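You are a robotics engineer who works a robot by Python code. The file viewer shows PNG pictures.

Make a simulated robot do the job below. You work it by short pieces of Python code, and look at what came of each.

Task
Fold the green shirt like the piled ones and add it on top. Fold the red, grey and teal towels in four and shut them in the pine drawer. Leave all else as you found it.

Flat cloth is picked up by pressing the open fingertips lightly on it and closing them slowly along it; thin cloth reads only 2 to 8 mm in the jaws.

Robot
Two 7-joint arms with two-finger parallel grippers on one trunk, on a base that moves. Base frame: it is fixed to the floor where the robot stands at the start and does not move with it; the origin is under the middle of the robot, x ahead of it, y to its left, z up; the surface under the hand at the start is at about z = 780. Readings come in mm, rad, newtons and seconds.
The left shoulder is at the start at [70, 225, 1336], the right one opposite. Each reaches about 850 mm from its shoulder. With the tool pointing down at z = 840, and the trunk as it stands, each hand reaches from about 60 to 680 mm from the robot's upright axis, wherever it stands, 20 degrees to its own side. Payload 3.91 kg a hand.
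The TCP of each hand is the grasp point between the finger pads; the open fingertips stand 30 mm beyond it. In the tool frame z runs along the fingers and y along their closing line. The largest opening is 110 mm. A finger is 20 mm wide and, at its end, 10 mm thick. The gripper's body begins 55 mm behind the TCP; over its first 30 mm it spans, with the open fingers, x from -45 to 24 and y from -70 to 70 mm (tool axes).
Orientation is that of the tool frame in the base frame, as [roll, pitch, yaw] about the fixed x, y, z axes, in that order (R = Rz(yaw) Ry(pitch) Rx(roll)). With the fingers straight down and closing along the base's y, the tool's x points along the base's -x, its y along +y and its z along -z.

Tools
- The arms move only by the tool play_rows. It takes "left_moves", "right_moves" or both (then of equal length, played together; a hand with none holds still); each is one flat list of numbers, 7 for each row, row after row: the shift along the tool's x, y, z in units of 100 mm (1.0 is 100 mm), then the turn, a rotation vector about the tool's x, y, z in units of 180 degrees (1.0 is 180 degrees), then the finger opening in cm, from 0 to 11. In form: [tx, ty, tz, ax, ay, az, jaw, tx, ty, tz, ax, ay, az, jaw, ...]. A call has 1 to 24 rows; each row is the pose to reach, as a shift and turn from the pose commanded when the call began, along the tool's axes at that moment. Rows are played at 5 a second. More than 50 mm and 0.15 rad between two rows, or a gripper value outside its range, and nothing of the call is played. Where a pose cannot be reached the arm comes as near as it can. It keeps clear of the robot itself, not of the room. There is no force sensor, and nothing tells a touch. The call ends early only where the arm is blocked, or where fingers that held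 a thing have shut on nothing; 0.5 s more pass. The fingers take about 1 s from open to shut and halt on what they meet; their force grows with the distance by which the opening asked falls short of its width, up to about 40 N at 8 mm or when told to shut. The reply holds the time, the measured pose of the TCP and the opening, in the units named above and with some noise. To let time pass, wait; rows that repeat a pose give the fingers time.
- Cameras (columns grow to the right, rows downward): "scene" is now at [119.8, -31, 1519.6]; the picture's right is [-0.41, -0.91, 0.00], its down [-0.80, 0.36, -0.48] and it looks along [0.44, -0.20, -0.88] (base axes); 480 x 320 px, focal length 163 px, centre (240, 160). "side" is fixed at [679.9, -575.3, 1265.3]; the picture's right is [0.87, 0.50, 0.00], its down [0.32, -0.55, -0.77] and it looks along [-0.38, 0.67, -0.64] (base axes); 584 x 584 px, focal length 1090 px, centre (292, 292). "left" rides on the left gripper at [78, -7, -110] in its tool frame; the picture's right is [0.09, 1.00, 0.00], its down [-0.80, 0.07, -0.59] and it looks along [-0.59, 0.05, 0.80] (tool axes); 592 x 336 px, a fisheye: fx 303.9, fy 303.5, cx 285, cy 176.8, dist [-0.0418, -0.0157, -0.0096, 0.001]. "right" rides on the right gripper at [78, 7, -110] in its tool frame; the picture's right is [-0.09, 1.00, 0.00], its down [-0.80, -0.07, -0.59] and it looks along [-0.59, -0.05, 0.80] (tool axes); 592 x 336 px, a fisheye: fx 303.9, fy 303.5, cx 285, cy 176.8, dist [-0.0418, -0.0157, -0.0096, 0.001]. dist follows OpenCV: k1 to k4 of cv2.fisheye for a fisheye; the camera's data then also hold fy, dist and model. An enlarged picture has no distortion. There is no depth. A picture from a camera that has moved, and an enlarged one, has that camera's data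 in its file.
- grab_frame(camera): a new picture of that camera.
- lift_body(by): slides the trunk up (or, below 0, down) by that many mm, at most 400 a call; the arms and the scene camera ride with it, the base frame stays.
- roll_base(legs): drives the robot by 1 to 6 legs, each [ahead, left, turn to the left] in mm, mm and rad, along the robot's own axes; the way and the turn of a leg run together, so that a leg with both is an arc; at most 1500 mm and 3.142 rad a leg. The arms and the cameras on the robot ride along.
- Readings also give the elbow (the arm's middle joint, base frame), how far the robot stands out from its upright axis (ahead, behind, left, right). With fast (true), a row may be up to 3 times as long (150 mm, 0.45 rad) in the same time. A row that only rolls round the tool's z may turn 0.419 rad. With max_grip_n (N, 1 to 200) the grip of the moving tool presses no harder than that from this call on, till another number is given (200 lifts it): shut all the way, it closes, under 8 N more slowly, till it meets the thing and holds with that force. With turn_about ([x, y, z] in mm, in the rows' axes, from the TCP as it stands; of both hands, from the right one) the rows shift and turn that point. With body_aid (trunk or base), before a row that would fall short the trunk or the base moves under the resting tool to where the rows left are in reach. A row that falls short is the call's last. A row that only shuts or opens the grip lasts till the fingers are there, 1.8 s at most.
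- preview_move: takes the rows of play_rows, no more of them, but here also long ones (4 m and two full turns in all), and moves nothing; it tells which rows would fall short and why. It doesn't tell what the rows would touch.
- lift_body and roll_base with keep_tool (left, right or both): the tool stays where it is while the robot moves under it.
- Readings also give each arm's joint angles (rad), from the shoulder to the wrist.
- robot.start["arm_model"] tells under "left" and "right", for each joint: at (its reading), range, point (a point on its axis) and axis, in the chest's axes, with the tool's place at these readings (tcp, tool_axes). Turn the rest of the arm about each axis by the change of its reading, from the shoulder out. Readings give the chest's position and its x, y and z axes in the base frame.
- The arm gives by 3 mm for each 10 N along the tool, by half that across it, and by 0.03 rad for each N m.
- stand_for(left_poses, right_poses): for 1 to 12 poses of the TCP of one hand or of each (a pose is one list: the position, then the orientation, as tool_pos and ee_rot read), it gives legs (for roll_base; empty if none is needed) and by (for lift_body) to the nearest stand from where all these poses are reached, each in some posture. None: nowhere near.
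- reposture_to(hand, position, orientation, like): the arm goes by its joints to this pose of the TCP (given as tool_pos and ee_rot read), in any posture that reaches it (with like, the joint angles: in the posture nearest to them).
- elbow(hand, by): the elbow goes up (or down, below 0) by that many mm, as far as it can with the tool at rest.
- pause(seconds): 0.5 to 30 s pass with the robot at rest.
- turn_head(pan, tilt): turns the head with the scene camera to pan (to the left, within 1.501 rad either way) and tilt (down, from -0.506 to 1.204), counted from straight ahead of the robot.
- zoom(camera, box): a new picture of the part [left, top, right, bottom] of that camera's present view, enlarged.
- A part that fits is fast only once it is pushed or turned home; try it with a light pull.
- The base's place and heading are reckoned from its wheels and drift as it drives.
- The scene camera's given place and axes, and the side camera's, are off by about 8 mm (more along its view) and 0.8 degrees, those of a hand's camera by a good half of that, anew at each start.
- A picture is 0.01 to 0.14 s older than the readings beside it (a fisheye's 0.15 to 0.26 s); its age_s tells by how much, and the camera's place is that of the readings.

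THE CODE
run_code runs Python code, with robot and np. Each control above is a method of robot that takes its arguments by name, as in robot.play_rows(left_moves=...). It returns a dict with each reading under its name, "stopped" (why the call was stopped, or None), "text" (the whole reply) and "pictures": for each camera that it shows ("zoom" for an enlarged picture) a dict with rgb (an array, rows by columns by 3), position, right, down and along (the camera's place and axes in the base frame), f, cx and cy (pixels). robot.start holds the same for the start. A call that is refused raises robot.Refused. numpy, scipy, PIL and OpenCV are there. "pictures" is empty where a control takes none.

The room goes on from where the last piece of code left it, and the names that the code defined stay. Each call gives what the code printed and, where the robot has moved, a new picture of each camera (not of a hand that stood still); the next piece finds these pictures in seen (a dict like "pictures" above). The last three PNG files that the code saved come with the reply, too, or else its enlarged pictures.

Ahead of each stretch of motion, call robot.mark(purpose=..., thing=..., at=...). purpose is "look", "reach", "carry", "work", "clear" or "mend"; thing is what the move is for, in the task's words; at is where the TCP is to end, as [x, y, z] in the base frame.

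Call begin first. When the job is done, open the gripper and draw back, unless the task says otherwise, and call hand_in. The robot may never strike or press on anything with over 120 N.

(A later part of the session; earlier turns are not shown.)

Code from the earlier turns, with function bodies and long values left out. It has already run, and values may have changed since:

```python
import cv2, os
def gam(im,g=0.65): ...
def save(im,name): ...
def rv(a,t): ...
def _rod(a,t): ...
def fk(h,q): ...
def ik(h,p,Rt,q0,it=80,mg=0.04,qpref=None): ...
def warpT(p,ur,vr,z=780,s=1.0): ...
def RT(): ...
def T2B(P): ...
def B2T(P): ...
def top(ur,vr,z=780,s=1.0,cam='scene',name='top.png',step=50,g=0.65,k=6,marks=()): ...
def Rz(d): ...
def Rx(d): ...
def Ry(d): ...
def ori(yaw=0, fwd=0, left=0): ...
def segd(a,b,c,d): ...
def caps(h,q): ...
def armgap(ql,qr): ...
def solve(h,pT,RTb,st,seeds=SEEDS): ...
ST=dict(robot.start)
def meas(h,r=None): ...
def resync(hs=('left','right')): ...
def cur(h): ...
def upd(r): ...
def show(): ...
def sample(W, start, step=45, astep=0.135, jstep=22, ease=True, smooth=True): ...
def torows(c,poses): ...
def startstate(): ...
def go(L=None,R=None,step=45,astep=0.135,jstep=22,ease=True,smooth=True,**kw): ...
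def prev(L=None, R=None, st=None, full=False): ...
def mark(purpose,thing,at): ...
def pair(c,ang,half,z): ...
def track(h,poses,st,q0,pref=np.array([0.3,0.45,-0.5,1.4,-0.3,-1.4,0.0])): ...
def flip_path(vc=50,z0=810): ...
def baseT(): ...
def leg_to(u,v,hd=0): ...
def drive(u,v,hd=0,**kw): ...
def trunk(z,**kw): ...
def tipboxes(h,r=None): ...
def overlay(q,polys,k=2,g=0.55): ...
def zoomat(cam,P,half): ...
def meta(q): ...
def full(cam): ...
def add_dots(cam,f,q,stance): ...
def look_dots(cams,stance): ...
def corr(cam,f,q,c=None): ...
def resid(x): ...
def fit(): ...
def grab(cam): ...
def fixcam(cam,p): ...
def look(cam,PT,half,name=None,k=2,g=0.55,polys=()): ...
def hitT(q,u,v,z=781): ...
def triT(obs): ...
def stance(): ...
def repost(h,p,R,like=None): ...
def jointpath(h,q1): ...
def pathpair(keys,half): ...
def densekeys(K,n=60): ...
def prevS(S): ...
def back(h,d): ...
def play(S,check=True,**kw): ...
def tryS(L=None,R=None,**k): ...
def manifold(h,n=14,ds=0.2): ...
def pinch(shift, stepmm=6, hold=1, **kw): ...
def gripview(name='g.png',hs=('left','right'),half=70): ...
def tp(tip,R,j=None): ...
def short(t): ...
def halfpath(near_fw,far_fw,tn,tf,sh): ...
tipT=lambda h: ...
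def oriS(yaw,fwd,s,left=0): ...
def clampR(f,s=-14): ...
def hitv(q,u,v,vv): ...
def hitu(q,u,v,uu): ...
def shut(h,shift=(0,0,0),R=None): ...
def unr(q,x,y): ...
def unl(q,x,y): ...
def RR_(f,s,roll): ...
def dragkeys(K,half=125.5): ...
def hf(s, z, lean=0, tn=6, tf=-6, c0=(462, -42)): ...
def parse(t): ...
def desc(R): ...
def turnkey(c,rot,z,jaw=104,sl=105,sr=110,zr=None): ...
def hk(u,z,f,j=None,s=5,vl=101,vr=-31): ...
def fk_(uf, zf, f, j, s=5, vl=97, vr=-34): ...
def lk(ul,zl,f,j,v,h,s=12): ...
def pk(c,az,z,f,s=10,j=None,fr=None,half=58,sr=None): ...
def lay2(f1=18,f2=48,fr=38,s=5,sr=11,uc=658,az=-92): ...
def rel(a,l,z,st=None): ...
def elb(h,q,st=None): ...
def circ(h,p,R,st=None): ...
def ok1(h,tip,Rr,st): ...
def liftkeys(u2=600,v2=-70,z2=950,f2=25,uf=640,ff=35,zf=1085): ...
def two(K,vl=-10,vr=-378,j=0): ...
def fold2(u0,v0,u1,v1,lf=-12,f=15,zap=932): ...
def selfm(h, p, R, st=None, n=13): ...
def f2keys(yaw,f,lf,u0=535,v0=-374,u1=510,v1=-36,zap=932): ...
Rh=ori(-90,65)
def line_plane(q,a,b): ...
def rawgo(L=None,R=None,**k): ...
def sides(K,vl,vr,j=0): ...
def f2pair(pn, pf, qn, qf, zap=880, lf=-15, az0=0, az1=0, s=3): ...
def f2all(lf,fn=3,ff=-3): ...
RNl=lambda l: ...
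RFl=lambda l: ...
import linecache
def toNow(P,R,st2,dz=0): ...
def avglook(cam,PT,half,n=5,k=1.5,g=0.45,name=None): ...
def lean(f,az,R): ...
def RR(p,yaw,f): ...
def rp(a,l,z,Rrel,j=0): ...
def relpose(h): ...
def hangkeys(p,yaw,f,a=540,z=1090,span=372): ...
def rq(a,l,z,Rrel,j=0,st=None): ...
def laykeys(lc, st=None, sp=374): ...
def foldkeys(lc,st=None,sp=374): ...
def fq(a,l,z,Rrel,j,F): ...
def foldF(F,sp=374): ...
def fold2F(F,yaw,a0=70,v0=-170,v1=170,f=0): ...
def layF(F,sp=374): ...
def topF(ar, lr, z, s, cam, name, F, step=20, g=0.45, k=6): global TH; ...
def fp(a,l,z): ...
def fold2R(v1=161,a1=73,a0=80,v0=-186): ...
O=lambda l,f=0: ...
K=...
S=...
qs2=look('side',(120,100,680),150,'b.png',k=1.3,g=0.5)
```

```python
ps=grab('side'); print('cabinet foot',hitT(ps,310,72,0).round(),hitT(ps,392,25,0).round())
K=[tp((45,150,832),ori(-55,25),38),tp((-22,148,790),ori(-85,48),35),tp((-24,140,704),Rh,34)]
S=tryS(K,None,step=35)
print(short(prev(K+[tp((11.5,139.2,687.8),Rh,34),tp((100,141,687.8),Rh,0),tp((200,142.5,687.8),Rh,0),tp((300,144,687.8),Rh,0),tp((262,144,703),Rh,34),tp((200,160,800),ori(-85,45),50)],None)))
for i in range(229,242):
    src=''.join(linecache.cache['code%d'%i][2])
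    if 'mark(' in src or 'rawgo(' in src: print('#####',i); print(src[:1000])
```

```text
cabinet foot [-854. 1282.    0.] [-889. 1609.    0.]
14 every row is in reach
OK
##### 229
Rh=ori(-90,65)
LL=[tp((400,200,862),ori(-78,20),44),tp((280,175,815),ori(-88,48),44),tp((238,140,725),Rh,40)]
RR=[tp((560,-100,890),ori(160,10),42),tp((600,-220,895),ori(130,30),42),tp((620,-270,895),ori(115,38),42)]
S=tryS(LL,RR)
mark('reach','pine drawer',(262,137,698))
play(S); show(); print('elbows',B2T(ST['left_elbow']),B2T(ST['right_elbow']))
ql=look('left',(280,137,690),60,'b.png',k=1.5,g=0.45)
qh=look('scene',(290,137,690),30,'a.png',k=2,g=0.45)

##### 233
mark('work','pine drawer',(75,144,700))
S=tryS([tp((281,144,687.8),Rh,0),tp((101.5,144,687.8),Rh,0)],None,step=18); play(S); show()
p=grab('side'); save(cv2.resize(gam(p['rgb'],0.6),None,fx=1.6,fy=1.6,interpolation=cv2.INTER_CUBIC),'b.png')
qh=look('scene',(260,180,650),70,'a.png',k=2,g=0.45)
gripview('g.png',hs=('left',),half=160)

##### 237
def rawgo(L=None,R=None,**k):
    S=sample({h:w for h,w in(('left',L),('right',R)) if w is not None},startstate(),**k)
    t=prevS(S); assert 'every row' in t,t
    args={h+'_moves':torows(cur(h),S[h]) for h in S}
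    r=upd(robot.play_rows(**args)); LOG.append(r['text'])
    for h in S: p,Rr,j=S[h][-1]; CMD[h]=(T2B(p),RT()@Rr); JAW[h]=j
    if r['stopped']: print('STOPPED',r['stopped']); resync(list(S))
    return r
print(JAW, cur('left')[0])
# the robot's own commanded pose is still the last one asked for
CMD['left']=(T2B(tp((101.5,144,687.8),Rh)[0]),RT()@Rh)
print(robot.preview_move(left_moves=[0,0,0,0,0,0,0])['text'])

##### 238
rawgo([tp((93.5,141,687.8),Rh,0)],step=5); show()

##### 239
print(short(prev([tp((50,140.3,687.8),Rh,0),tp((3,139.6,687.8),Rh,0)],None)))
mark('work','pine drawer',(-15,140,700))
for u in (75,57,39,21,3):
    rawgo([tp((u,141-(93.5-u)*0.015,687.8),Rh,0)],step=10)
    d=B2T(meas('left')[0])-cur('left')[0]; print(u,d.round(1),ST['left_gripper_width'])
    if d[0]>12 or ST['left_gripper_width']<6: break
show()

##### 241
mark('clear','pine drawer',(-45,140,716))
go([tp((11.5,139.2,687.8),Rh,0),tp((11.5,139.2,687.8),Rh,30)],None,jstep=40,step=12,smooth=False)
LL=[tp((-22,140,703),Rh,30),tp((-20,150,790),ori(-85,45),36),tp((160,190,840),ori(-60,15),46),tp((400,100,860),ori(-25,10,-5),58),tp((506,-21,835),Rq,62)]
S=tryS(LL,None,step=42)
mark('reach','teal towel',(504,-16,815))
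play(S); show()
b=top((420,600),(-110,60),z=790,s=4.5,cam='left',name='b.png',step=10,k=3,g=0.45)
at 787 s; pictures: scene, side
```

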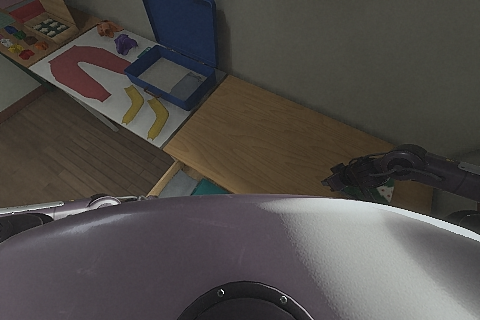

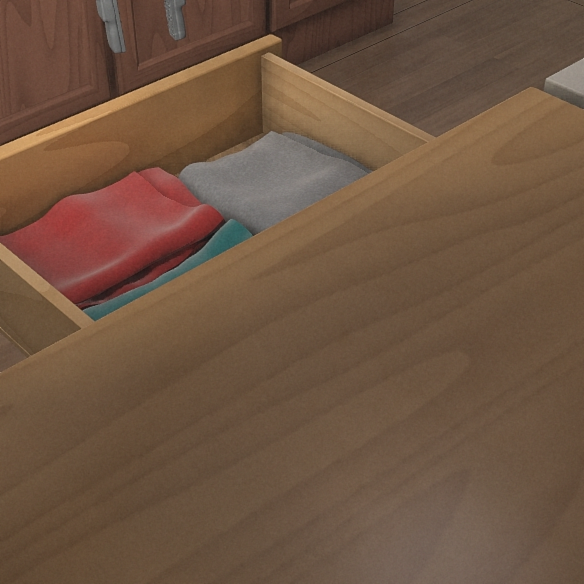

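```python
mark('reach','pine drawer',(-15,140,700))
play(S); show(); print('elbow',B2T(ST['left_elbow']))
ql=look('left',(0,140,693),80,'b.png',k=1.5,g=0.45)
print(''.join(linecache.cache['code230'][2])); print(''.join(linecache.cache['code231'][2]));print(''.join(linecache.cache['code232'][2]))
```

```text
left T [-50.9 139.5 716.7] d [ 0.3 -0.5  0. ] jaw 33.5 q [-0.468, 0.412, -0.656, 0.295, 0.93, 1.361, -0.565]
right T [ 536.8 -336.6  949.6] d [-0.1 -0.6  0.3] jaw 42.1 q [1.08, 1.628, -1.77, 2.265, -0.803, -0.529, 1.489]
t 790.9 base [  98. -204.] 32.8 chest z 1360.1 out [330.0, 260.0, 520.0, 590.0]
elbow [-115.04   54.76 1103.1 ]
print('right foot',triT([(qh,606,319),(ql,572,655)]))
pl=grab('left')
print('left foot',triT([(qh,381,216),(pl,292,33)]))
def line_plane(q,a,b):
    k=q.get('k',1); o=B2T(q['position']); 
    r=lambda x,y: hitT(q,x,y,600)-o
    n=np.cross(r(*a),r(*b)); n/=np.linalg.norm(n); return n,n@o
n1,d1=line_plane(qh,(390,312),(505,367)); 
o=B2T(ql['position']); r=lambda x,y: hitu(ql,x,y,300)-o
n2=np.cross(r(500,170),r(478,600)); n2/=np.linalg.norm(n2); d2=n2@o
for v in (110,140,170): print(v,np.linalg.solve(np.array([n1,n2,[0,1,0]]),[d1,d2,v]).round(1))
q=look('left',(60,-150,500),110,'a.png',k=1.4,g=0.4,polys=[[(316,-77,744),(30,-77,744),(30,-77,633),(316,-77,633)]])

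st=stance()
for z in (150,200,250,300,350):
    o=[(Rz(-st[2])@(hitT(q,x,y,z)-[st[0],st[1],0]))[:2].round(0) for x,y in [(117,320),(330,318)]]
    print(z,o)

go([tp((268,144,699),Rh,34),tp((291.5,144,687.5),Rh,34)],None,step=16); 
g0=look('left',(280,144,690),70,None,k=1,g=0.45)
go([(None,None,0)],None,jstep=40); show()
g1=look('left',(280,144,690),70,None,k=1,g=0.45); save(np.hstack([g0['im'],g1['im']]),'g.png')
at 791 s; pictures: scene, left, side, b.png
```

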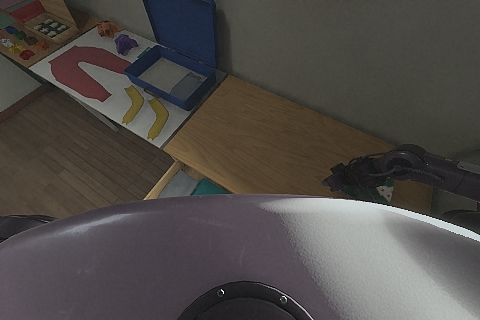

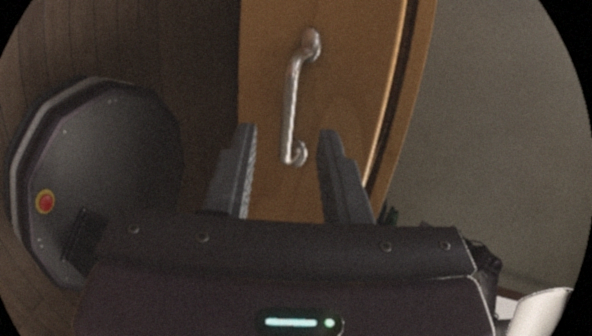

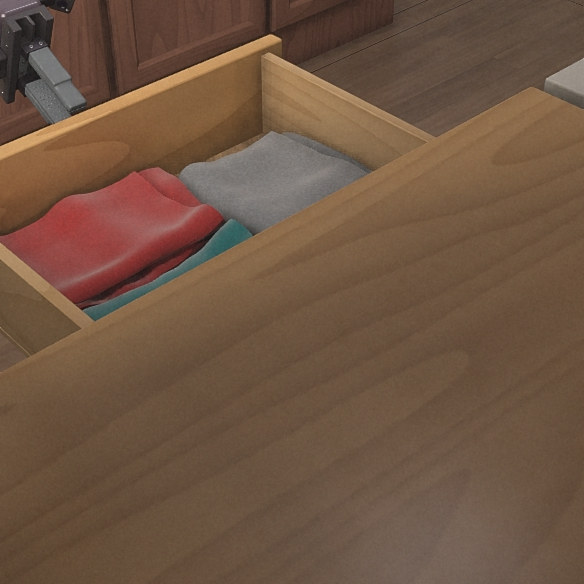

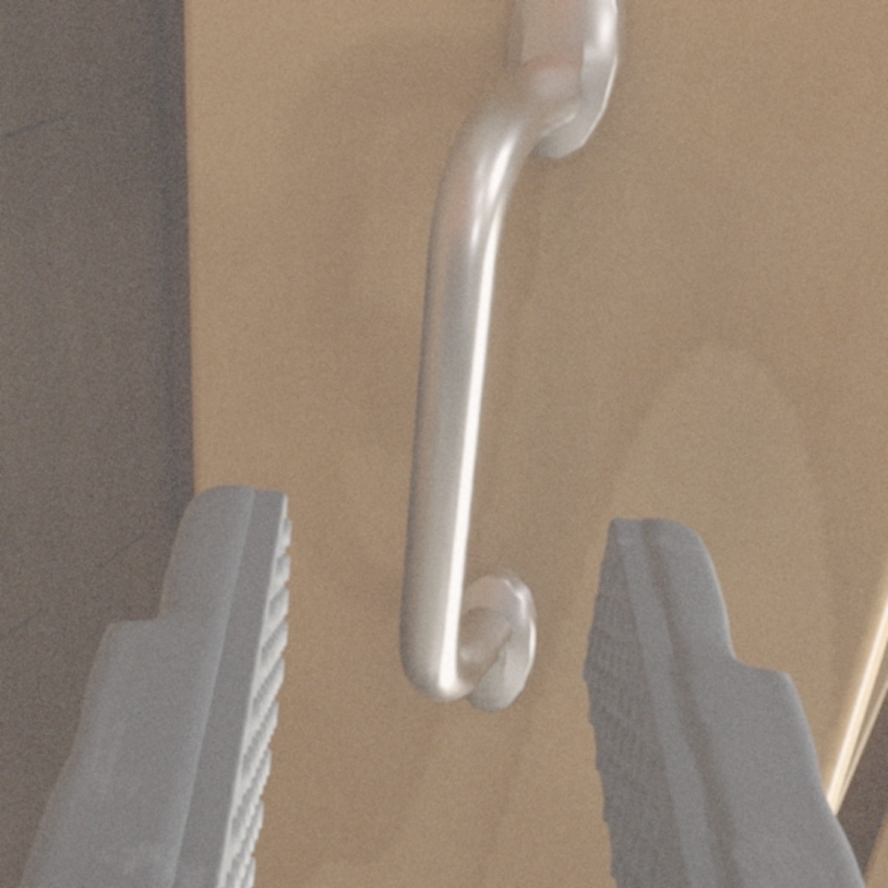

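```python
print([hitT(ql,x,y,693).round(1) for x,y in [(463,250),(447,450),(433,640)]], 'feet',hitT(ql,565,60,693).round(1),hitT(ql,497,642,693).round(1))
print([hitu(ql,x,y,-0.5).round(1) for x,y in [(463,250),(447,450),(433,640)]])
go([tp((-6,139.6,695.8),Rh,34),tp((12,139.5,687.6),Rh,34)],None,step=16)
g0=look('left',(0,140,690),70,None,k=1,g=0.45)
go([(None,None,0)],None,jstep=40); show()
g1=look('left',(0,140,690),70,None,k=1,g=0.45); save(np.hstack([g0['im'],g1['im']]),'g.png')
```

```text
[array([ -0.2, 168.2, 693. ]), array([  0.7, 143.6, 693. ]), array([  2.2, 115.5, 693. ])] feet [ 25.9 184.2 693. ] [ 28.  101.5 693. ]
[array([ -0.5, 168.3, 693.1]), array([ -0.5, 144.2, 693.5]), array([ -0.5, 117.3, 694.1])]
left T [-15.1 139.2 700. ] d [ 0.1 -0.3 -0.3] jaw 8.2 q [-0.398, 0.386, -0.74, 0.278, 0.918, 1.285, -0.567]
right T [ 537.  -336.6  949.5] d [ 0.1 -0.6  0.2] jaw 42.1 q [1.08, 1.628, -1.77, 2.265, -0.803, -0.529, 1.489]
t 792.9 base [  98. -204.] 32.8 chest z 1360.1 out [330.0, 260.0, 500.0, 590.0]
at 793 s; pictures: scene, left, side, g.png
```

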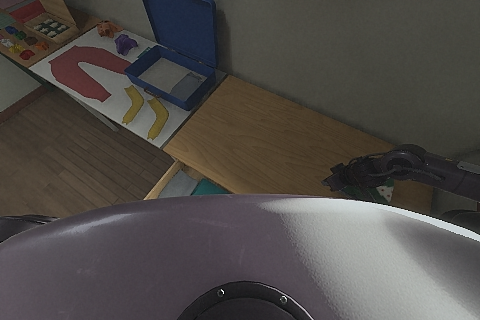

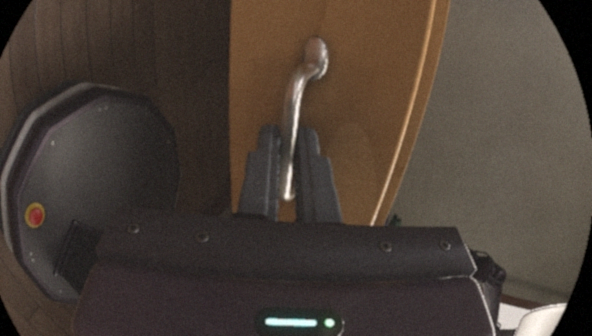

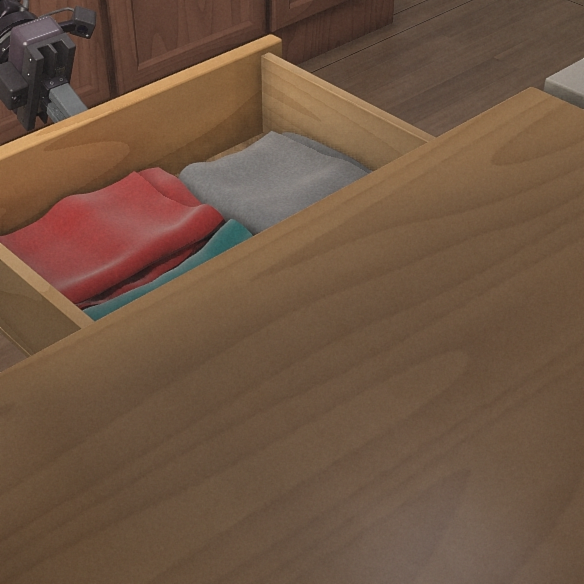

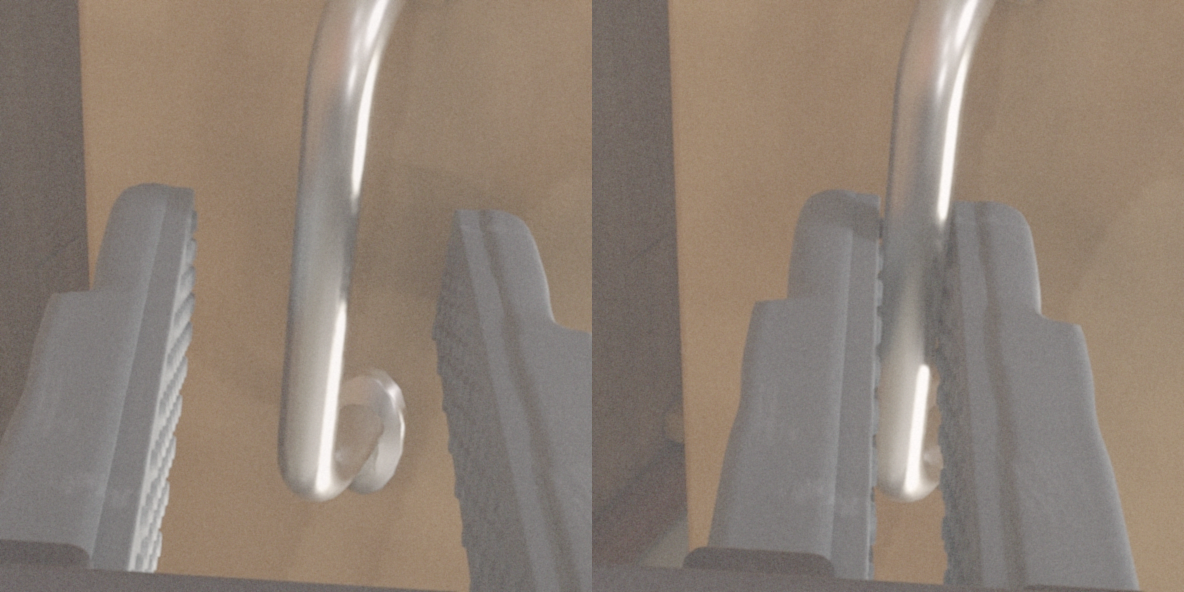

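```python
mark('work','pine drawer',(272,144,700))
vv=lambda u:139.5+(u-12)*0.016
r=rawgo([tp((270,vv(270),687.6),Rh,0)],None,step=17); show()
ql=look('left',tipT('left')+[20,0,20],168,'b.png',k=1.4,g=0.45)
qh=look('scene',(300,170,720),45,'a.png',k=2,g=0.45)
```

```text
left T [235.1 144.3 700.3] d [-7.7  0.7  0. ] jaw 8.2 q [0.031, 0.614, -1.532, 0.894, 0.887, 0.363, -0.534]
right T [ 536.  -336.4  950. ] d [-0.9 -0.4  0.7] jaw 42.1 q [1.08, 1.63, -1.77, 2.267, -0.805, -0.529, 1.491]
t 796.7 base [  98. -204.] 32.8 chest z 1359.9 out [330.0, 260.0, 440.0, 590.0]
at 797 s; pictures: scene, left, side, b.png, a.png
```

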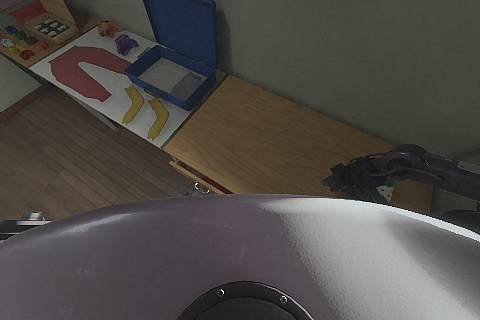

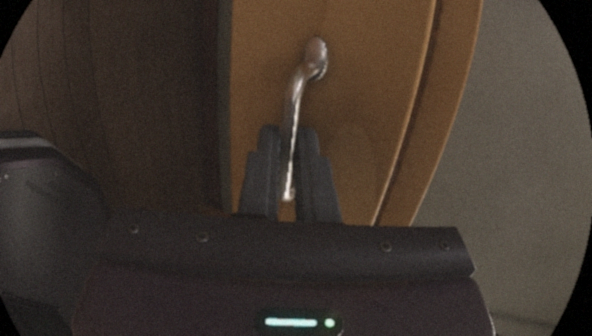

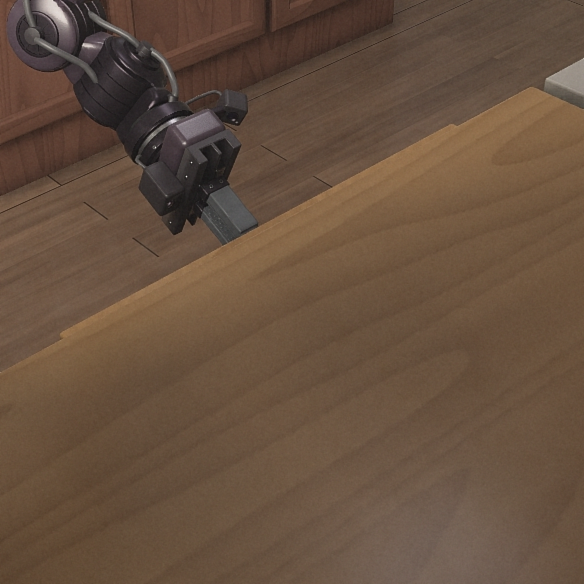

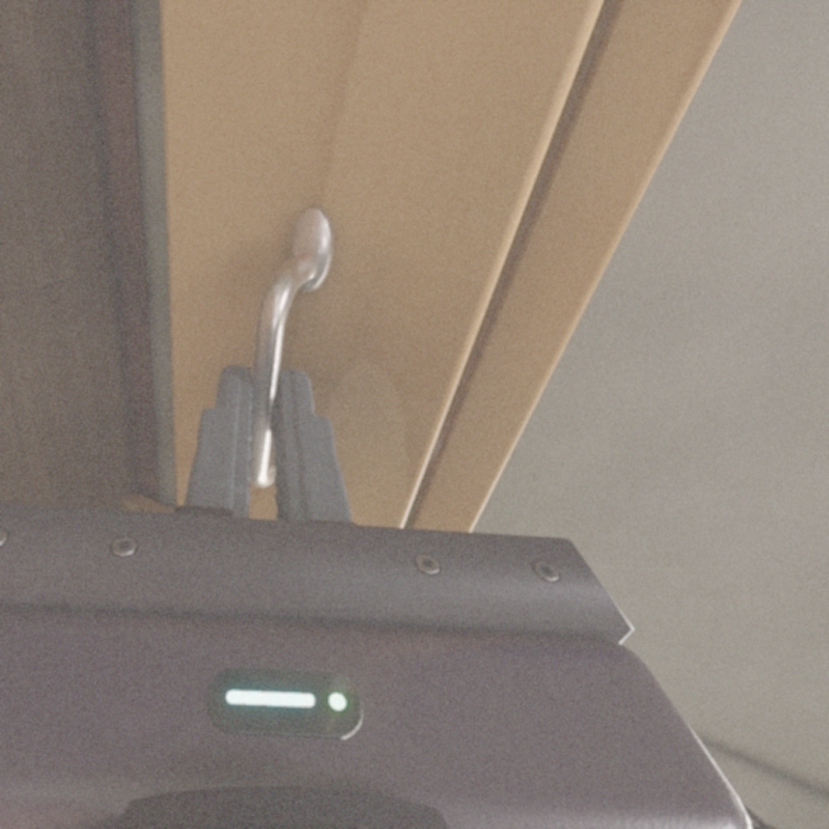

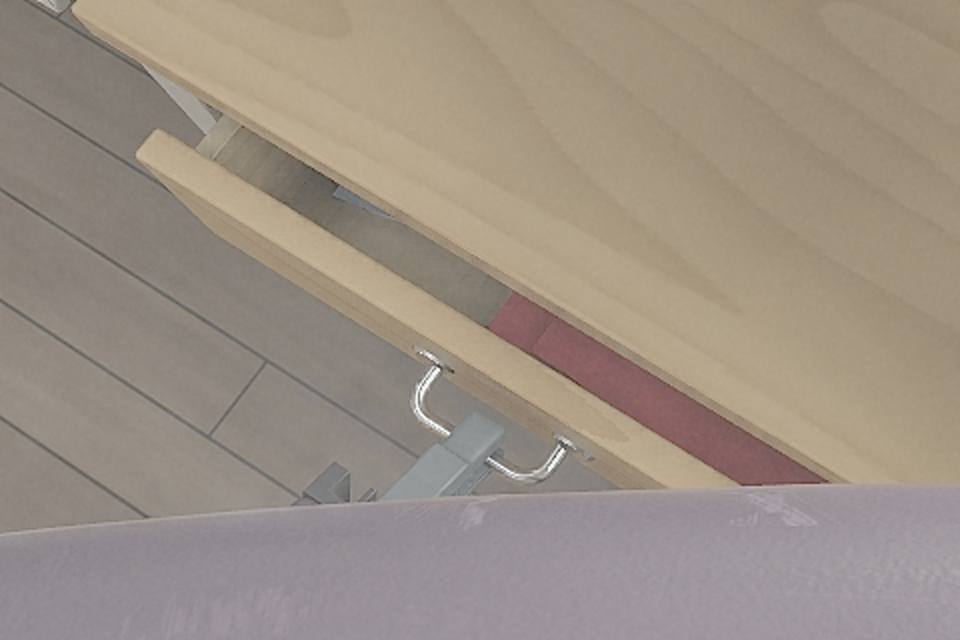

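```python
r=rawgo([tp((305,vv(300),687.6),Rh,0)],None,step=9); show(); print(tipT('left'))
ql=look('left',tipT('left')+[20,0,20],168,'b.png',k=1.4,g=0.45)
qh=look('scene',(300,200,720),45,'a.png',k=2,g=0.45)
```

```text
left T [264.4 144.9 700.2] d [-13.4   0.8  -0.1] jaw 8.2 q [0.079, 0.588, -1.531, 0.895, 0.833, 0.337, -0.55]
right T [ 534.6 -336.4  950.7] d [-2.2 -0.4  1.4] jaw 42.1 q [1.08, 1.63, -1.77, 2.267, -0.805, -0.529, 1.489]
t 798.0 base [  97. -204.] 32.8 chest z 1360.0 out [360.0, 260.0, 440.0, 590.0]
[291.45 145.17 687.28]
at 798 s; pictures: scene, left, side, b.png, a.png
```

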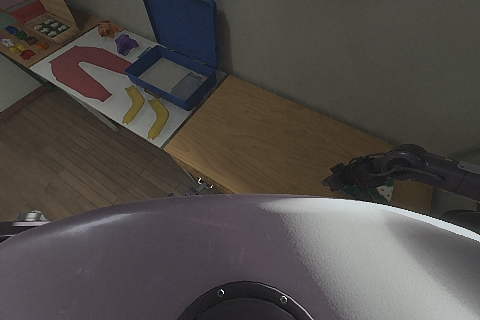

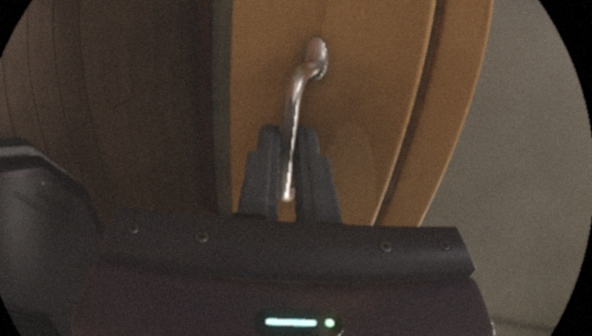

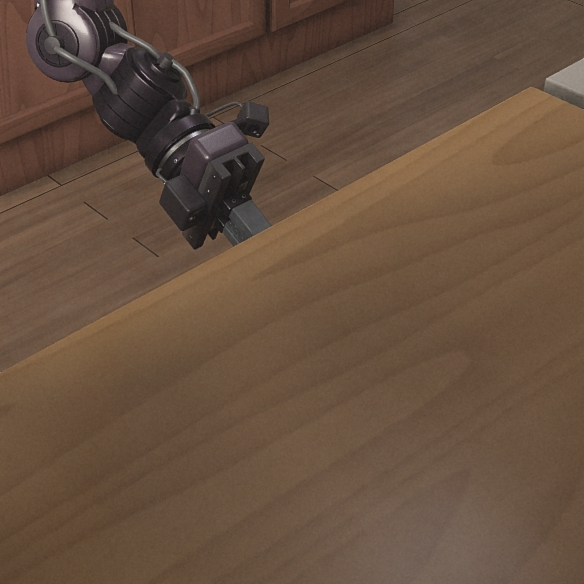

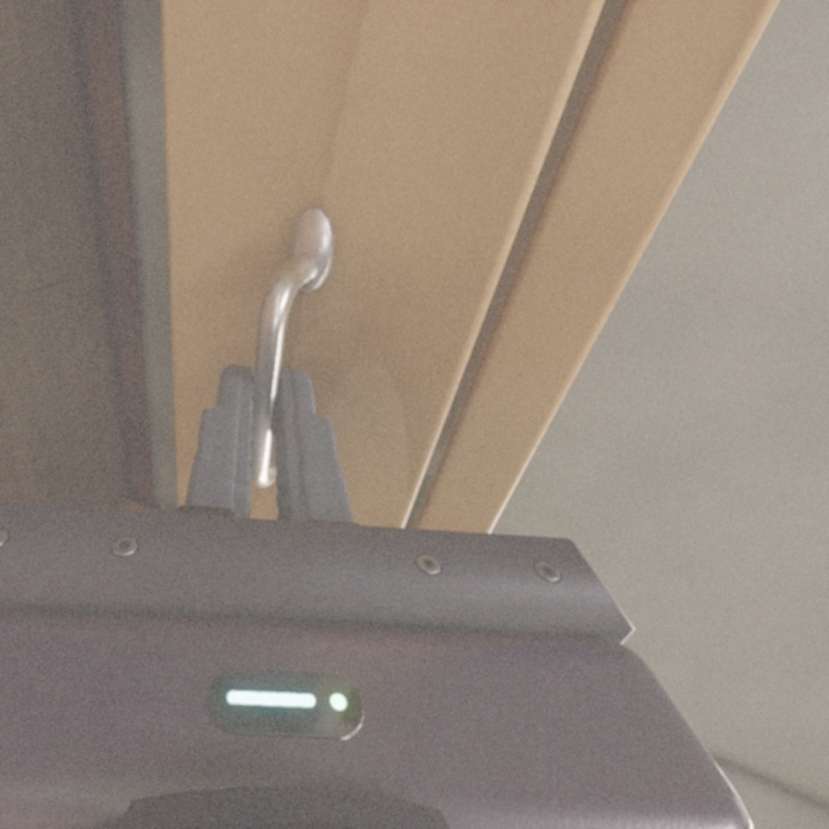

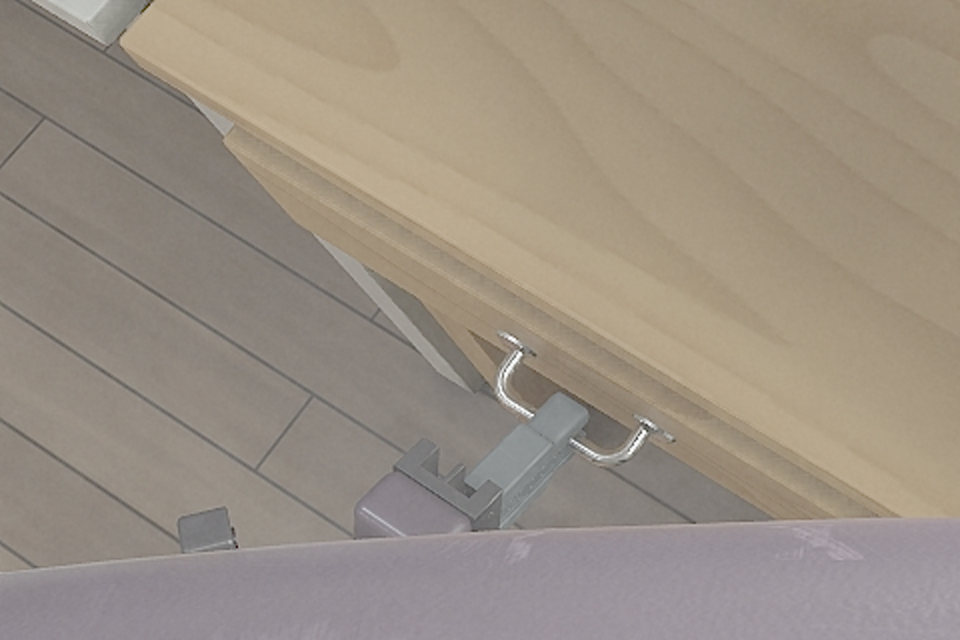

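```python
mark('clear','pine drawer',(170,170,850))
rawgo([tp((293,vv(293)+0.5,687.4),Rh,0),tp((292,vv(293)+0.5,687.6),Rh,32)],None,jstep=40,step=14,smooth=False)
S=tryS([tp((255,145,704),Rh,34),tp((225,160,770),ori(-88,55),55),tp((210,190,850),ori(-85,42),80)],None,step=32); play(S); show()
ql=look('left',(300,144,720),130,'b.png',k=1.4,g=0.45)
qh=look('scene',(300,200,720),45,'a.png',k=2,g=0.45)
c=top((500,850),(-720,-360),z=850,s=2.2,cam='scene',name='c.png',step=20,g=0.45)
```

```text
8 every row is in reach
left T [190.2 189.7 872.7] d [ 0.2 -0.3  0.4] jaw 80.0 q [0.25, 1.468, -1.593, 2.025, 0.394, -0.145, -0.583]
right T [ 536.9 -336.1  949.7] d [ 0.1 -0.1  0.4] jaw 42.1 q [1.079, 1.63, -1.772, 2.267, -0.799, -0.531, 1.487]
t 801.1 base [  98. -204.] 32.8 chest z 1360.7 out [340.0, 260.0, 590.0, 590.0]
at 801 s; pictures: scene, left, side, b.png, a.png, c.png
```

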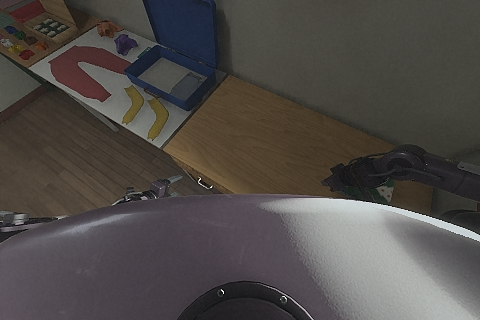

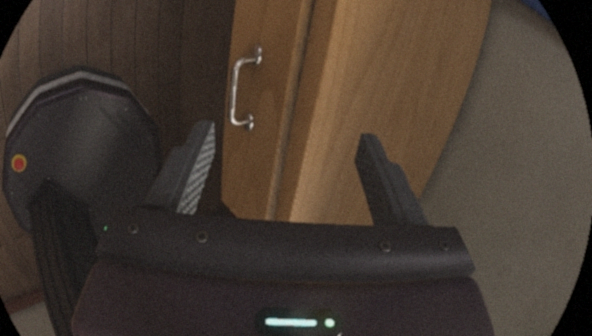

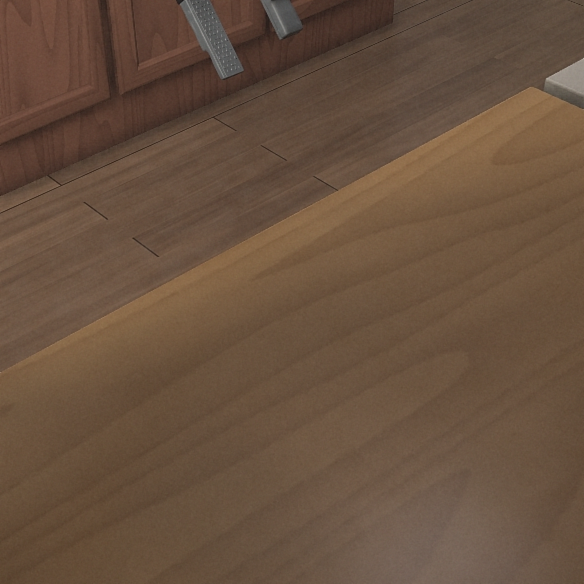

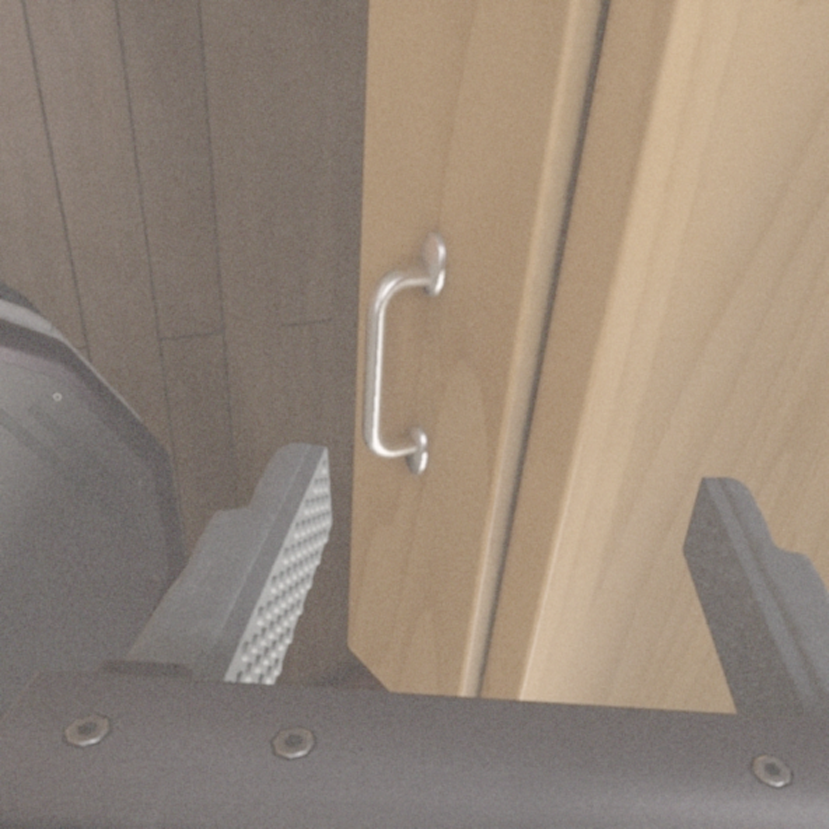

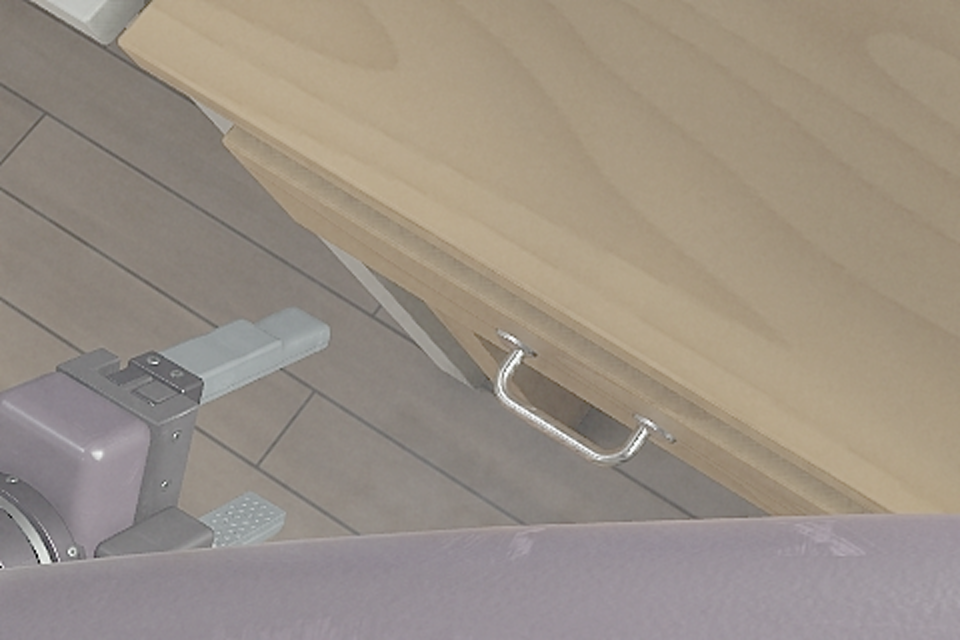

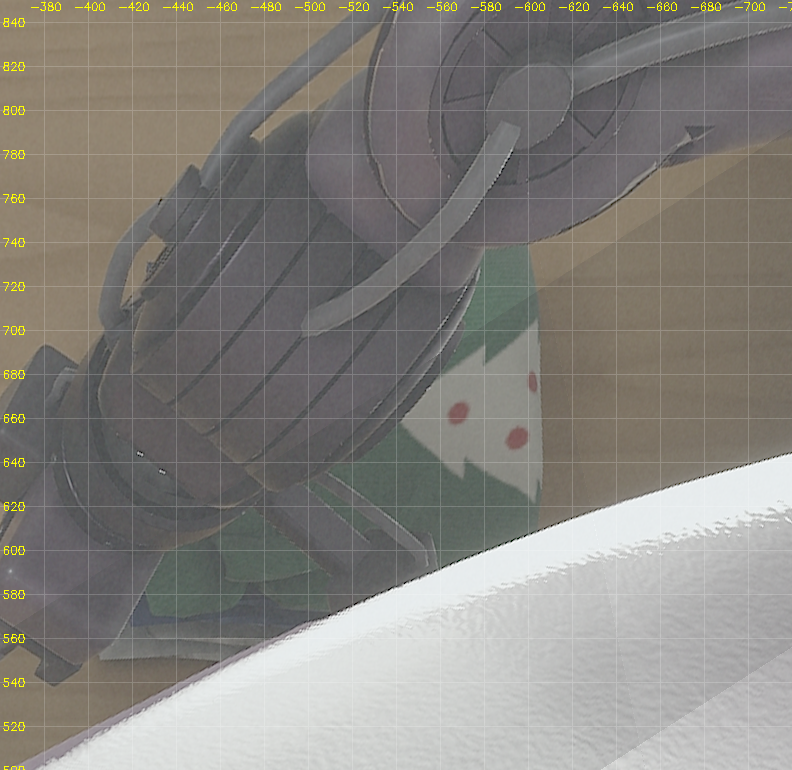

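```python
print(tipT('right'),B2T(ST['right_elbow']))
mark('clear','green shirt',(400,-210,985))
S=tryS(None,[tp((410,-210,958),Rz(25)@ori(50,20),80)],step=32); play(S); show(); print(B2T(ST['right_elbow']))
c=top((500,850),(-720,-360),z=850,s=2.2,cam='scene',name='c.png',step=20,g=0.45)
q=avglook('scene',(660,-530,830),38,n=3,k=2,name='a.png')
save(cv2.resize(gam(np.vstack([robot.start['pictures']['scene']['rgb'],grab('scene')['rgb']]),0.55),None,fx=2,fy=2,interpolation=cv2.INTER_CUBIC),'b.png')
```

```text
[ 542.77 -333.76  920.37] [ 444.08 -607.72 1357.  ]
7 every row is in reach
left T [189.8 189.2 872.6] d [-0.2 -0.8  0.3] jaw 80.0 q [0.25, 1.473, -1.595, 2.035, 0.398, -0.147, -0.586]
right T [ 401.3 -214.7  984.9] d [ 0.6 -0.3 -1.3] jaw 80.0 q [1.403, 0.67, -2.131, 2.52, -1.459, -0.929, 2.765]
t 803.1 base [  98. -204.] 32.8 chest z 1358.4 out [390.0, 260.0, 590.0, 470.0]
[ 577.22 -369.38 1307.  ]
at 803 s; pictures: scene, right, side, c.png, a.png, b.png
```

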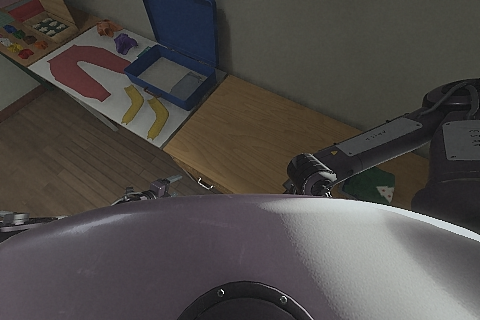

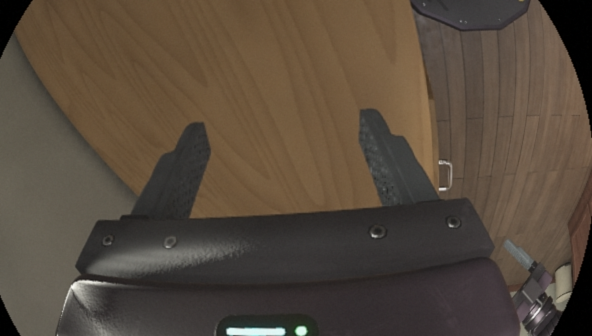

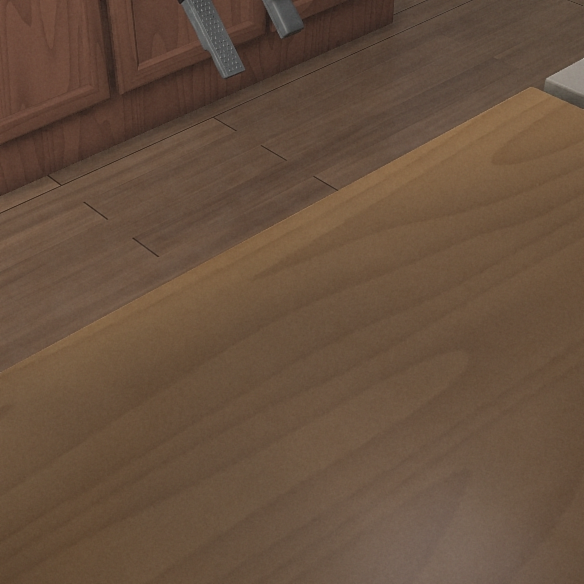

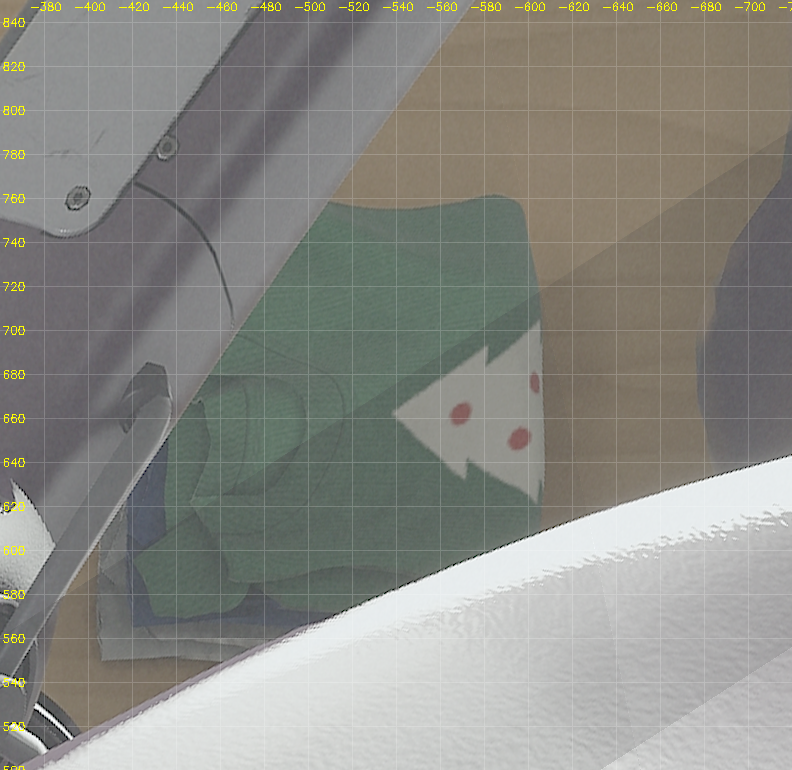

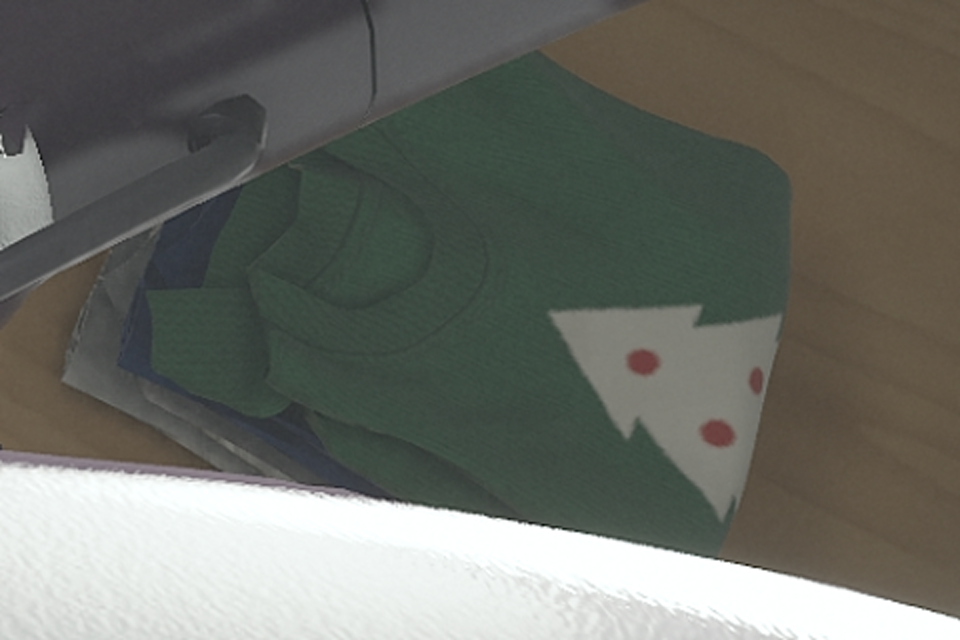

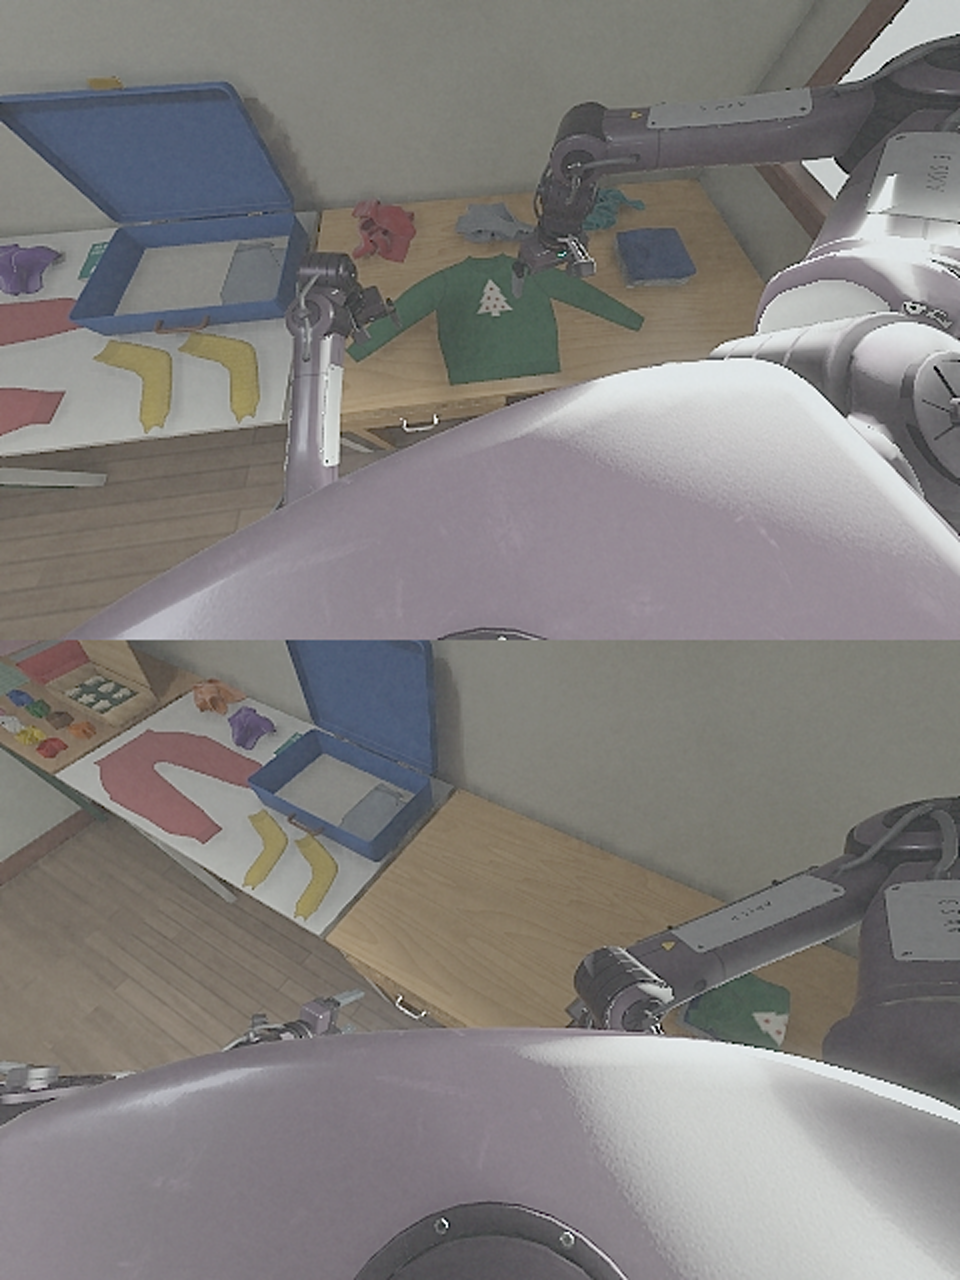

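Request:
hand_in()

```text
Handed in.
```

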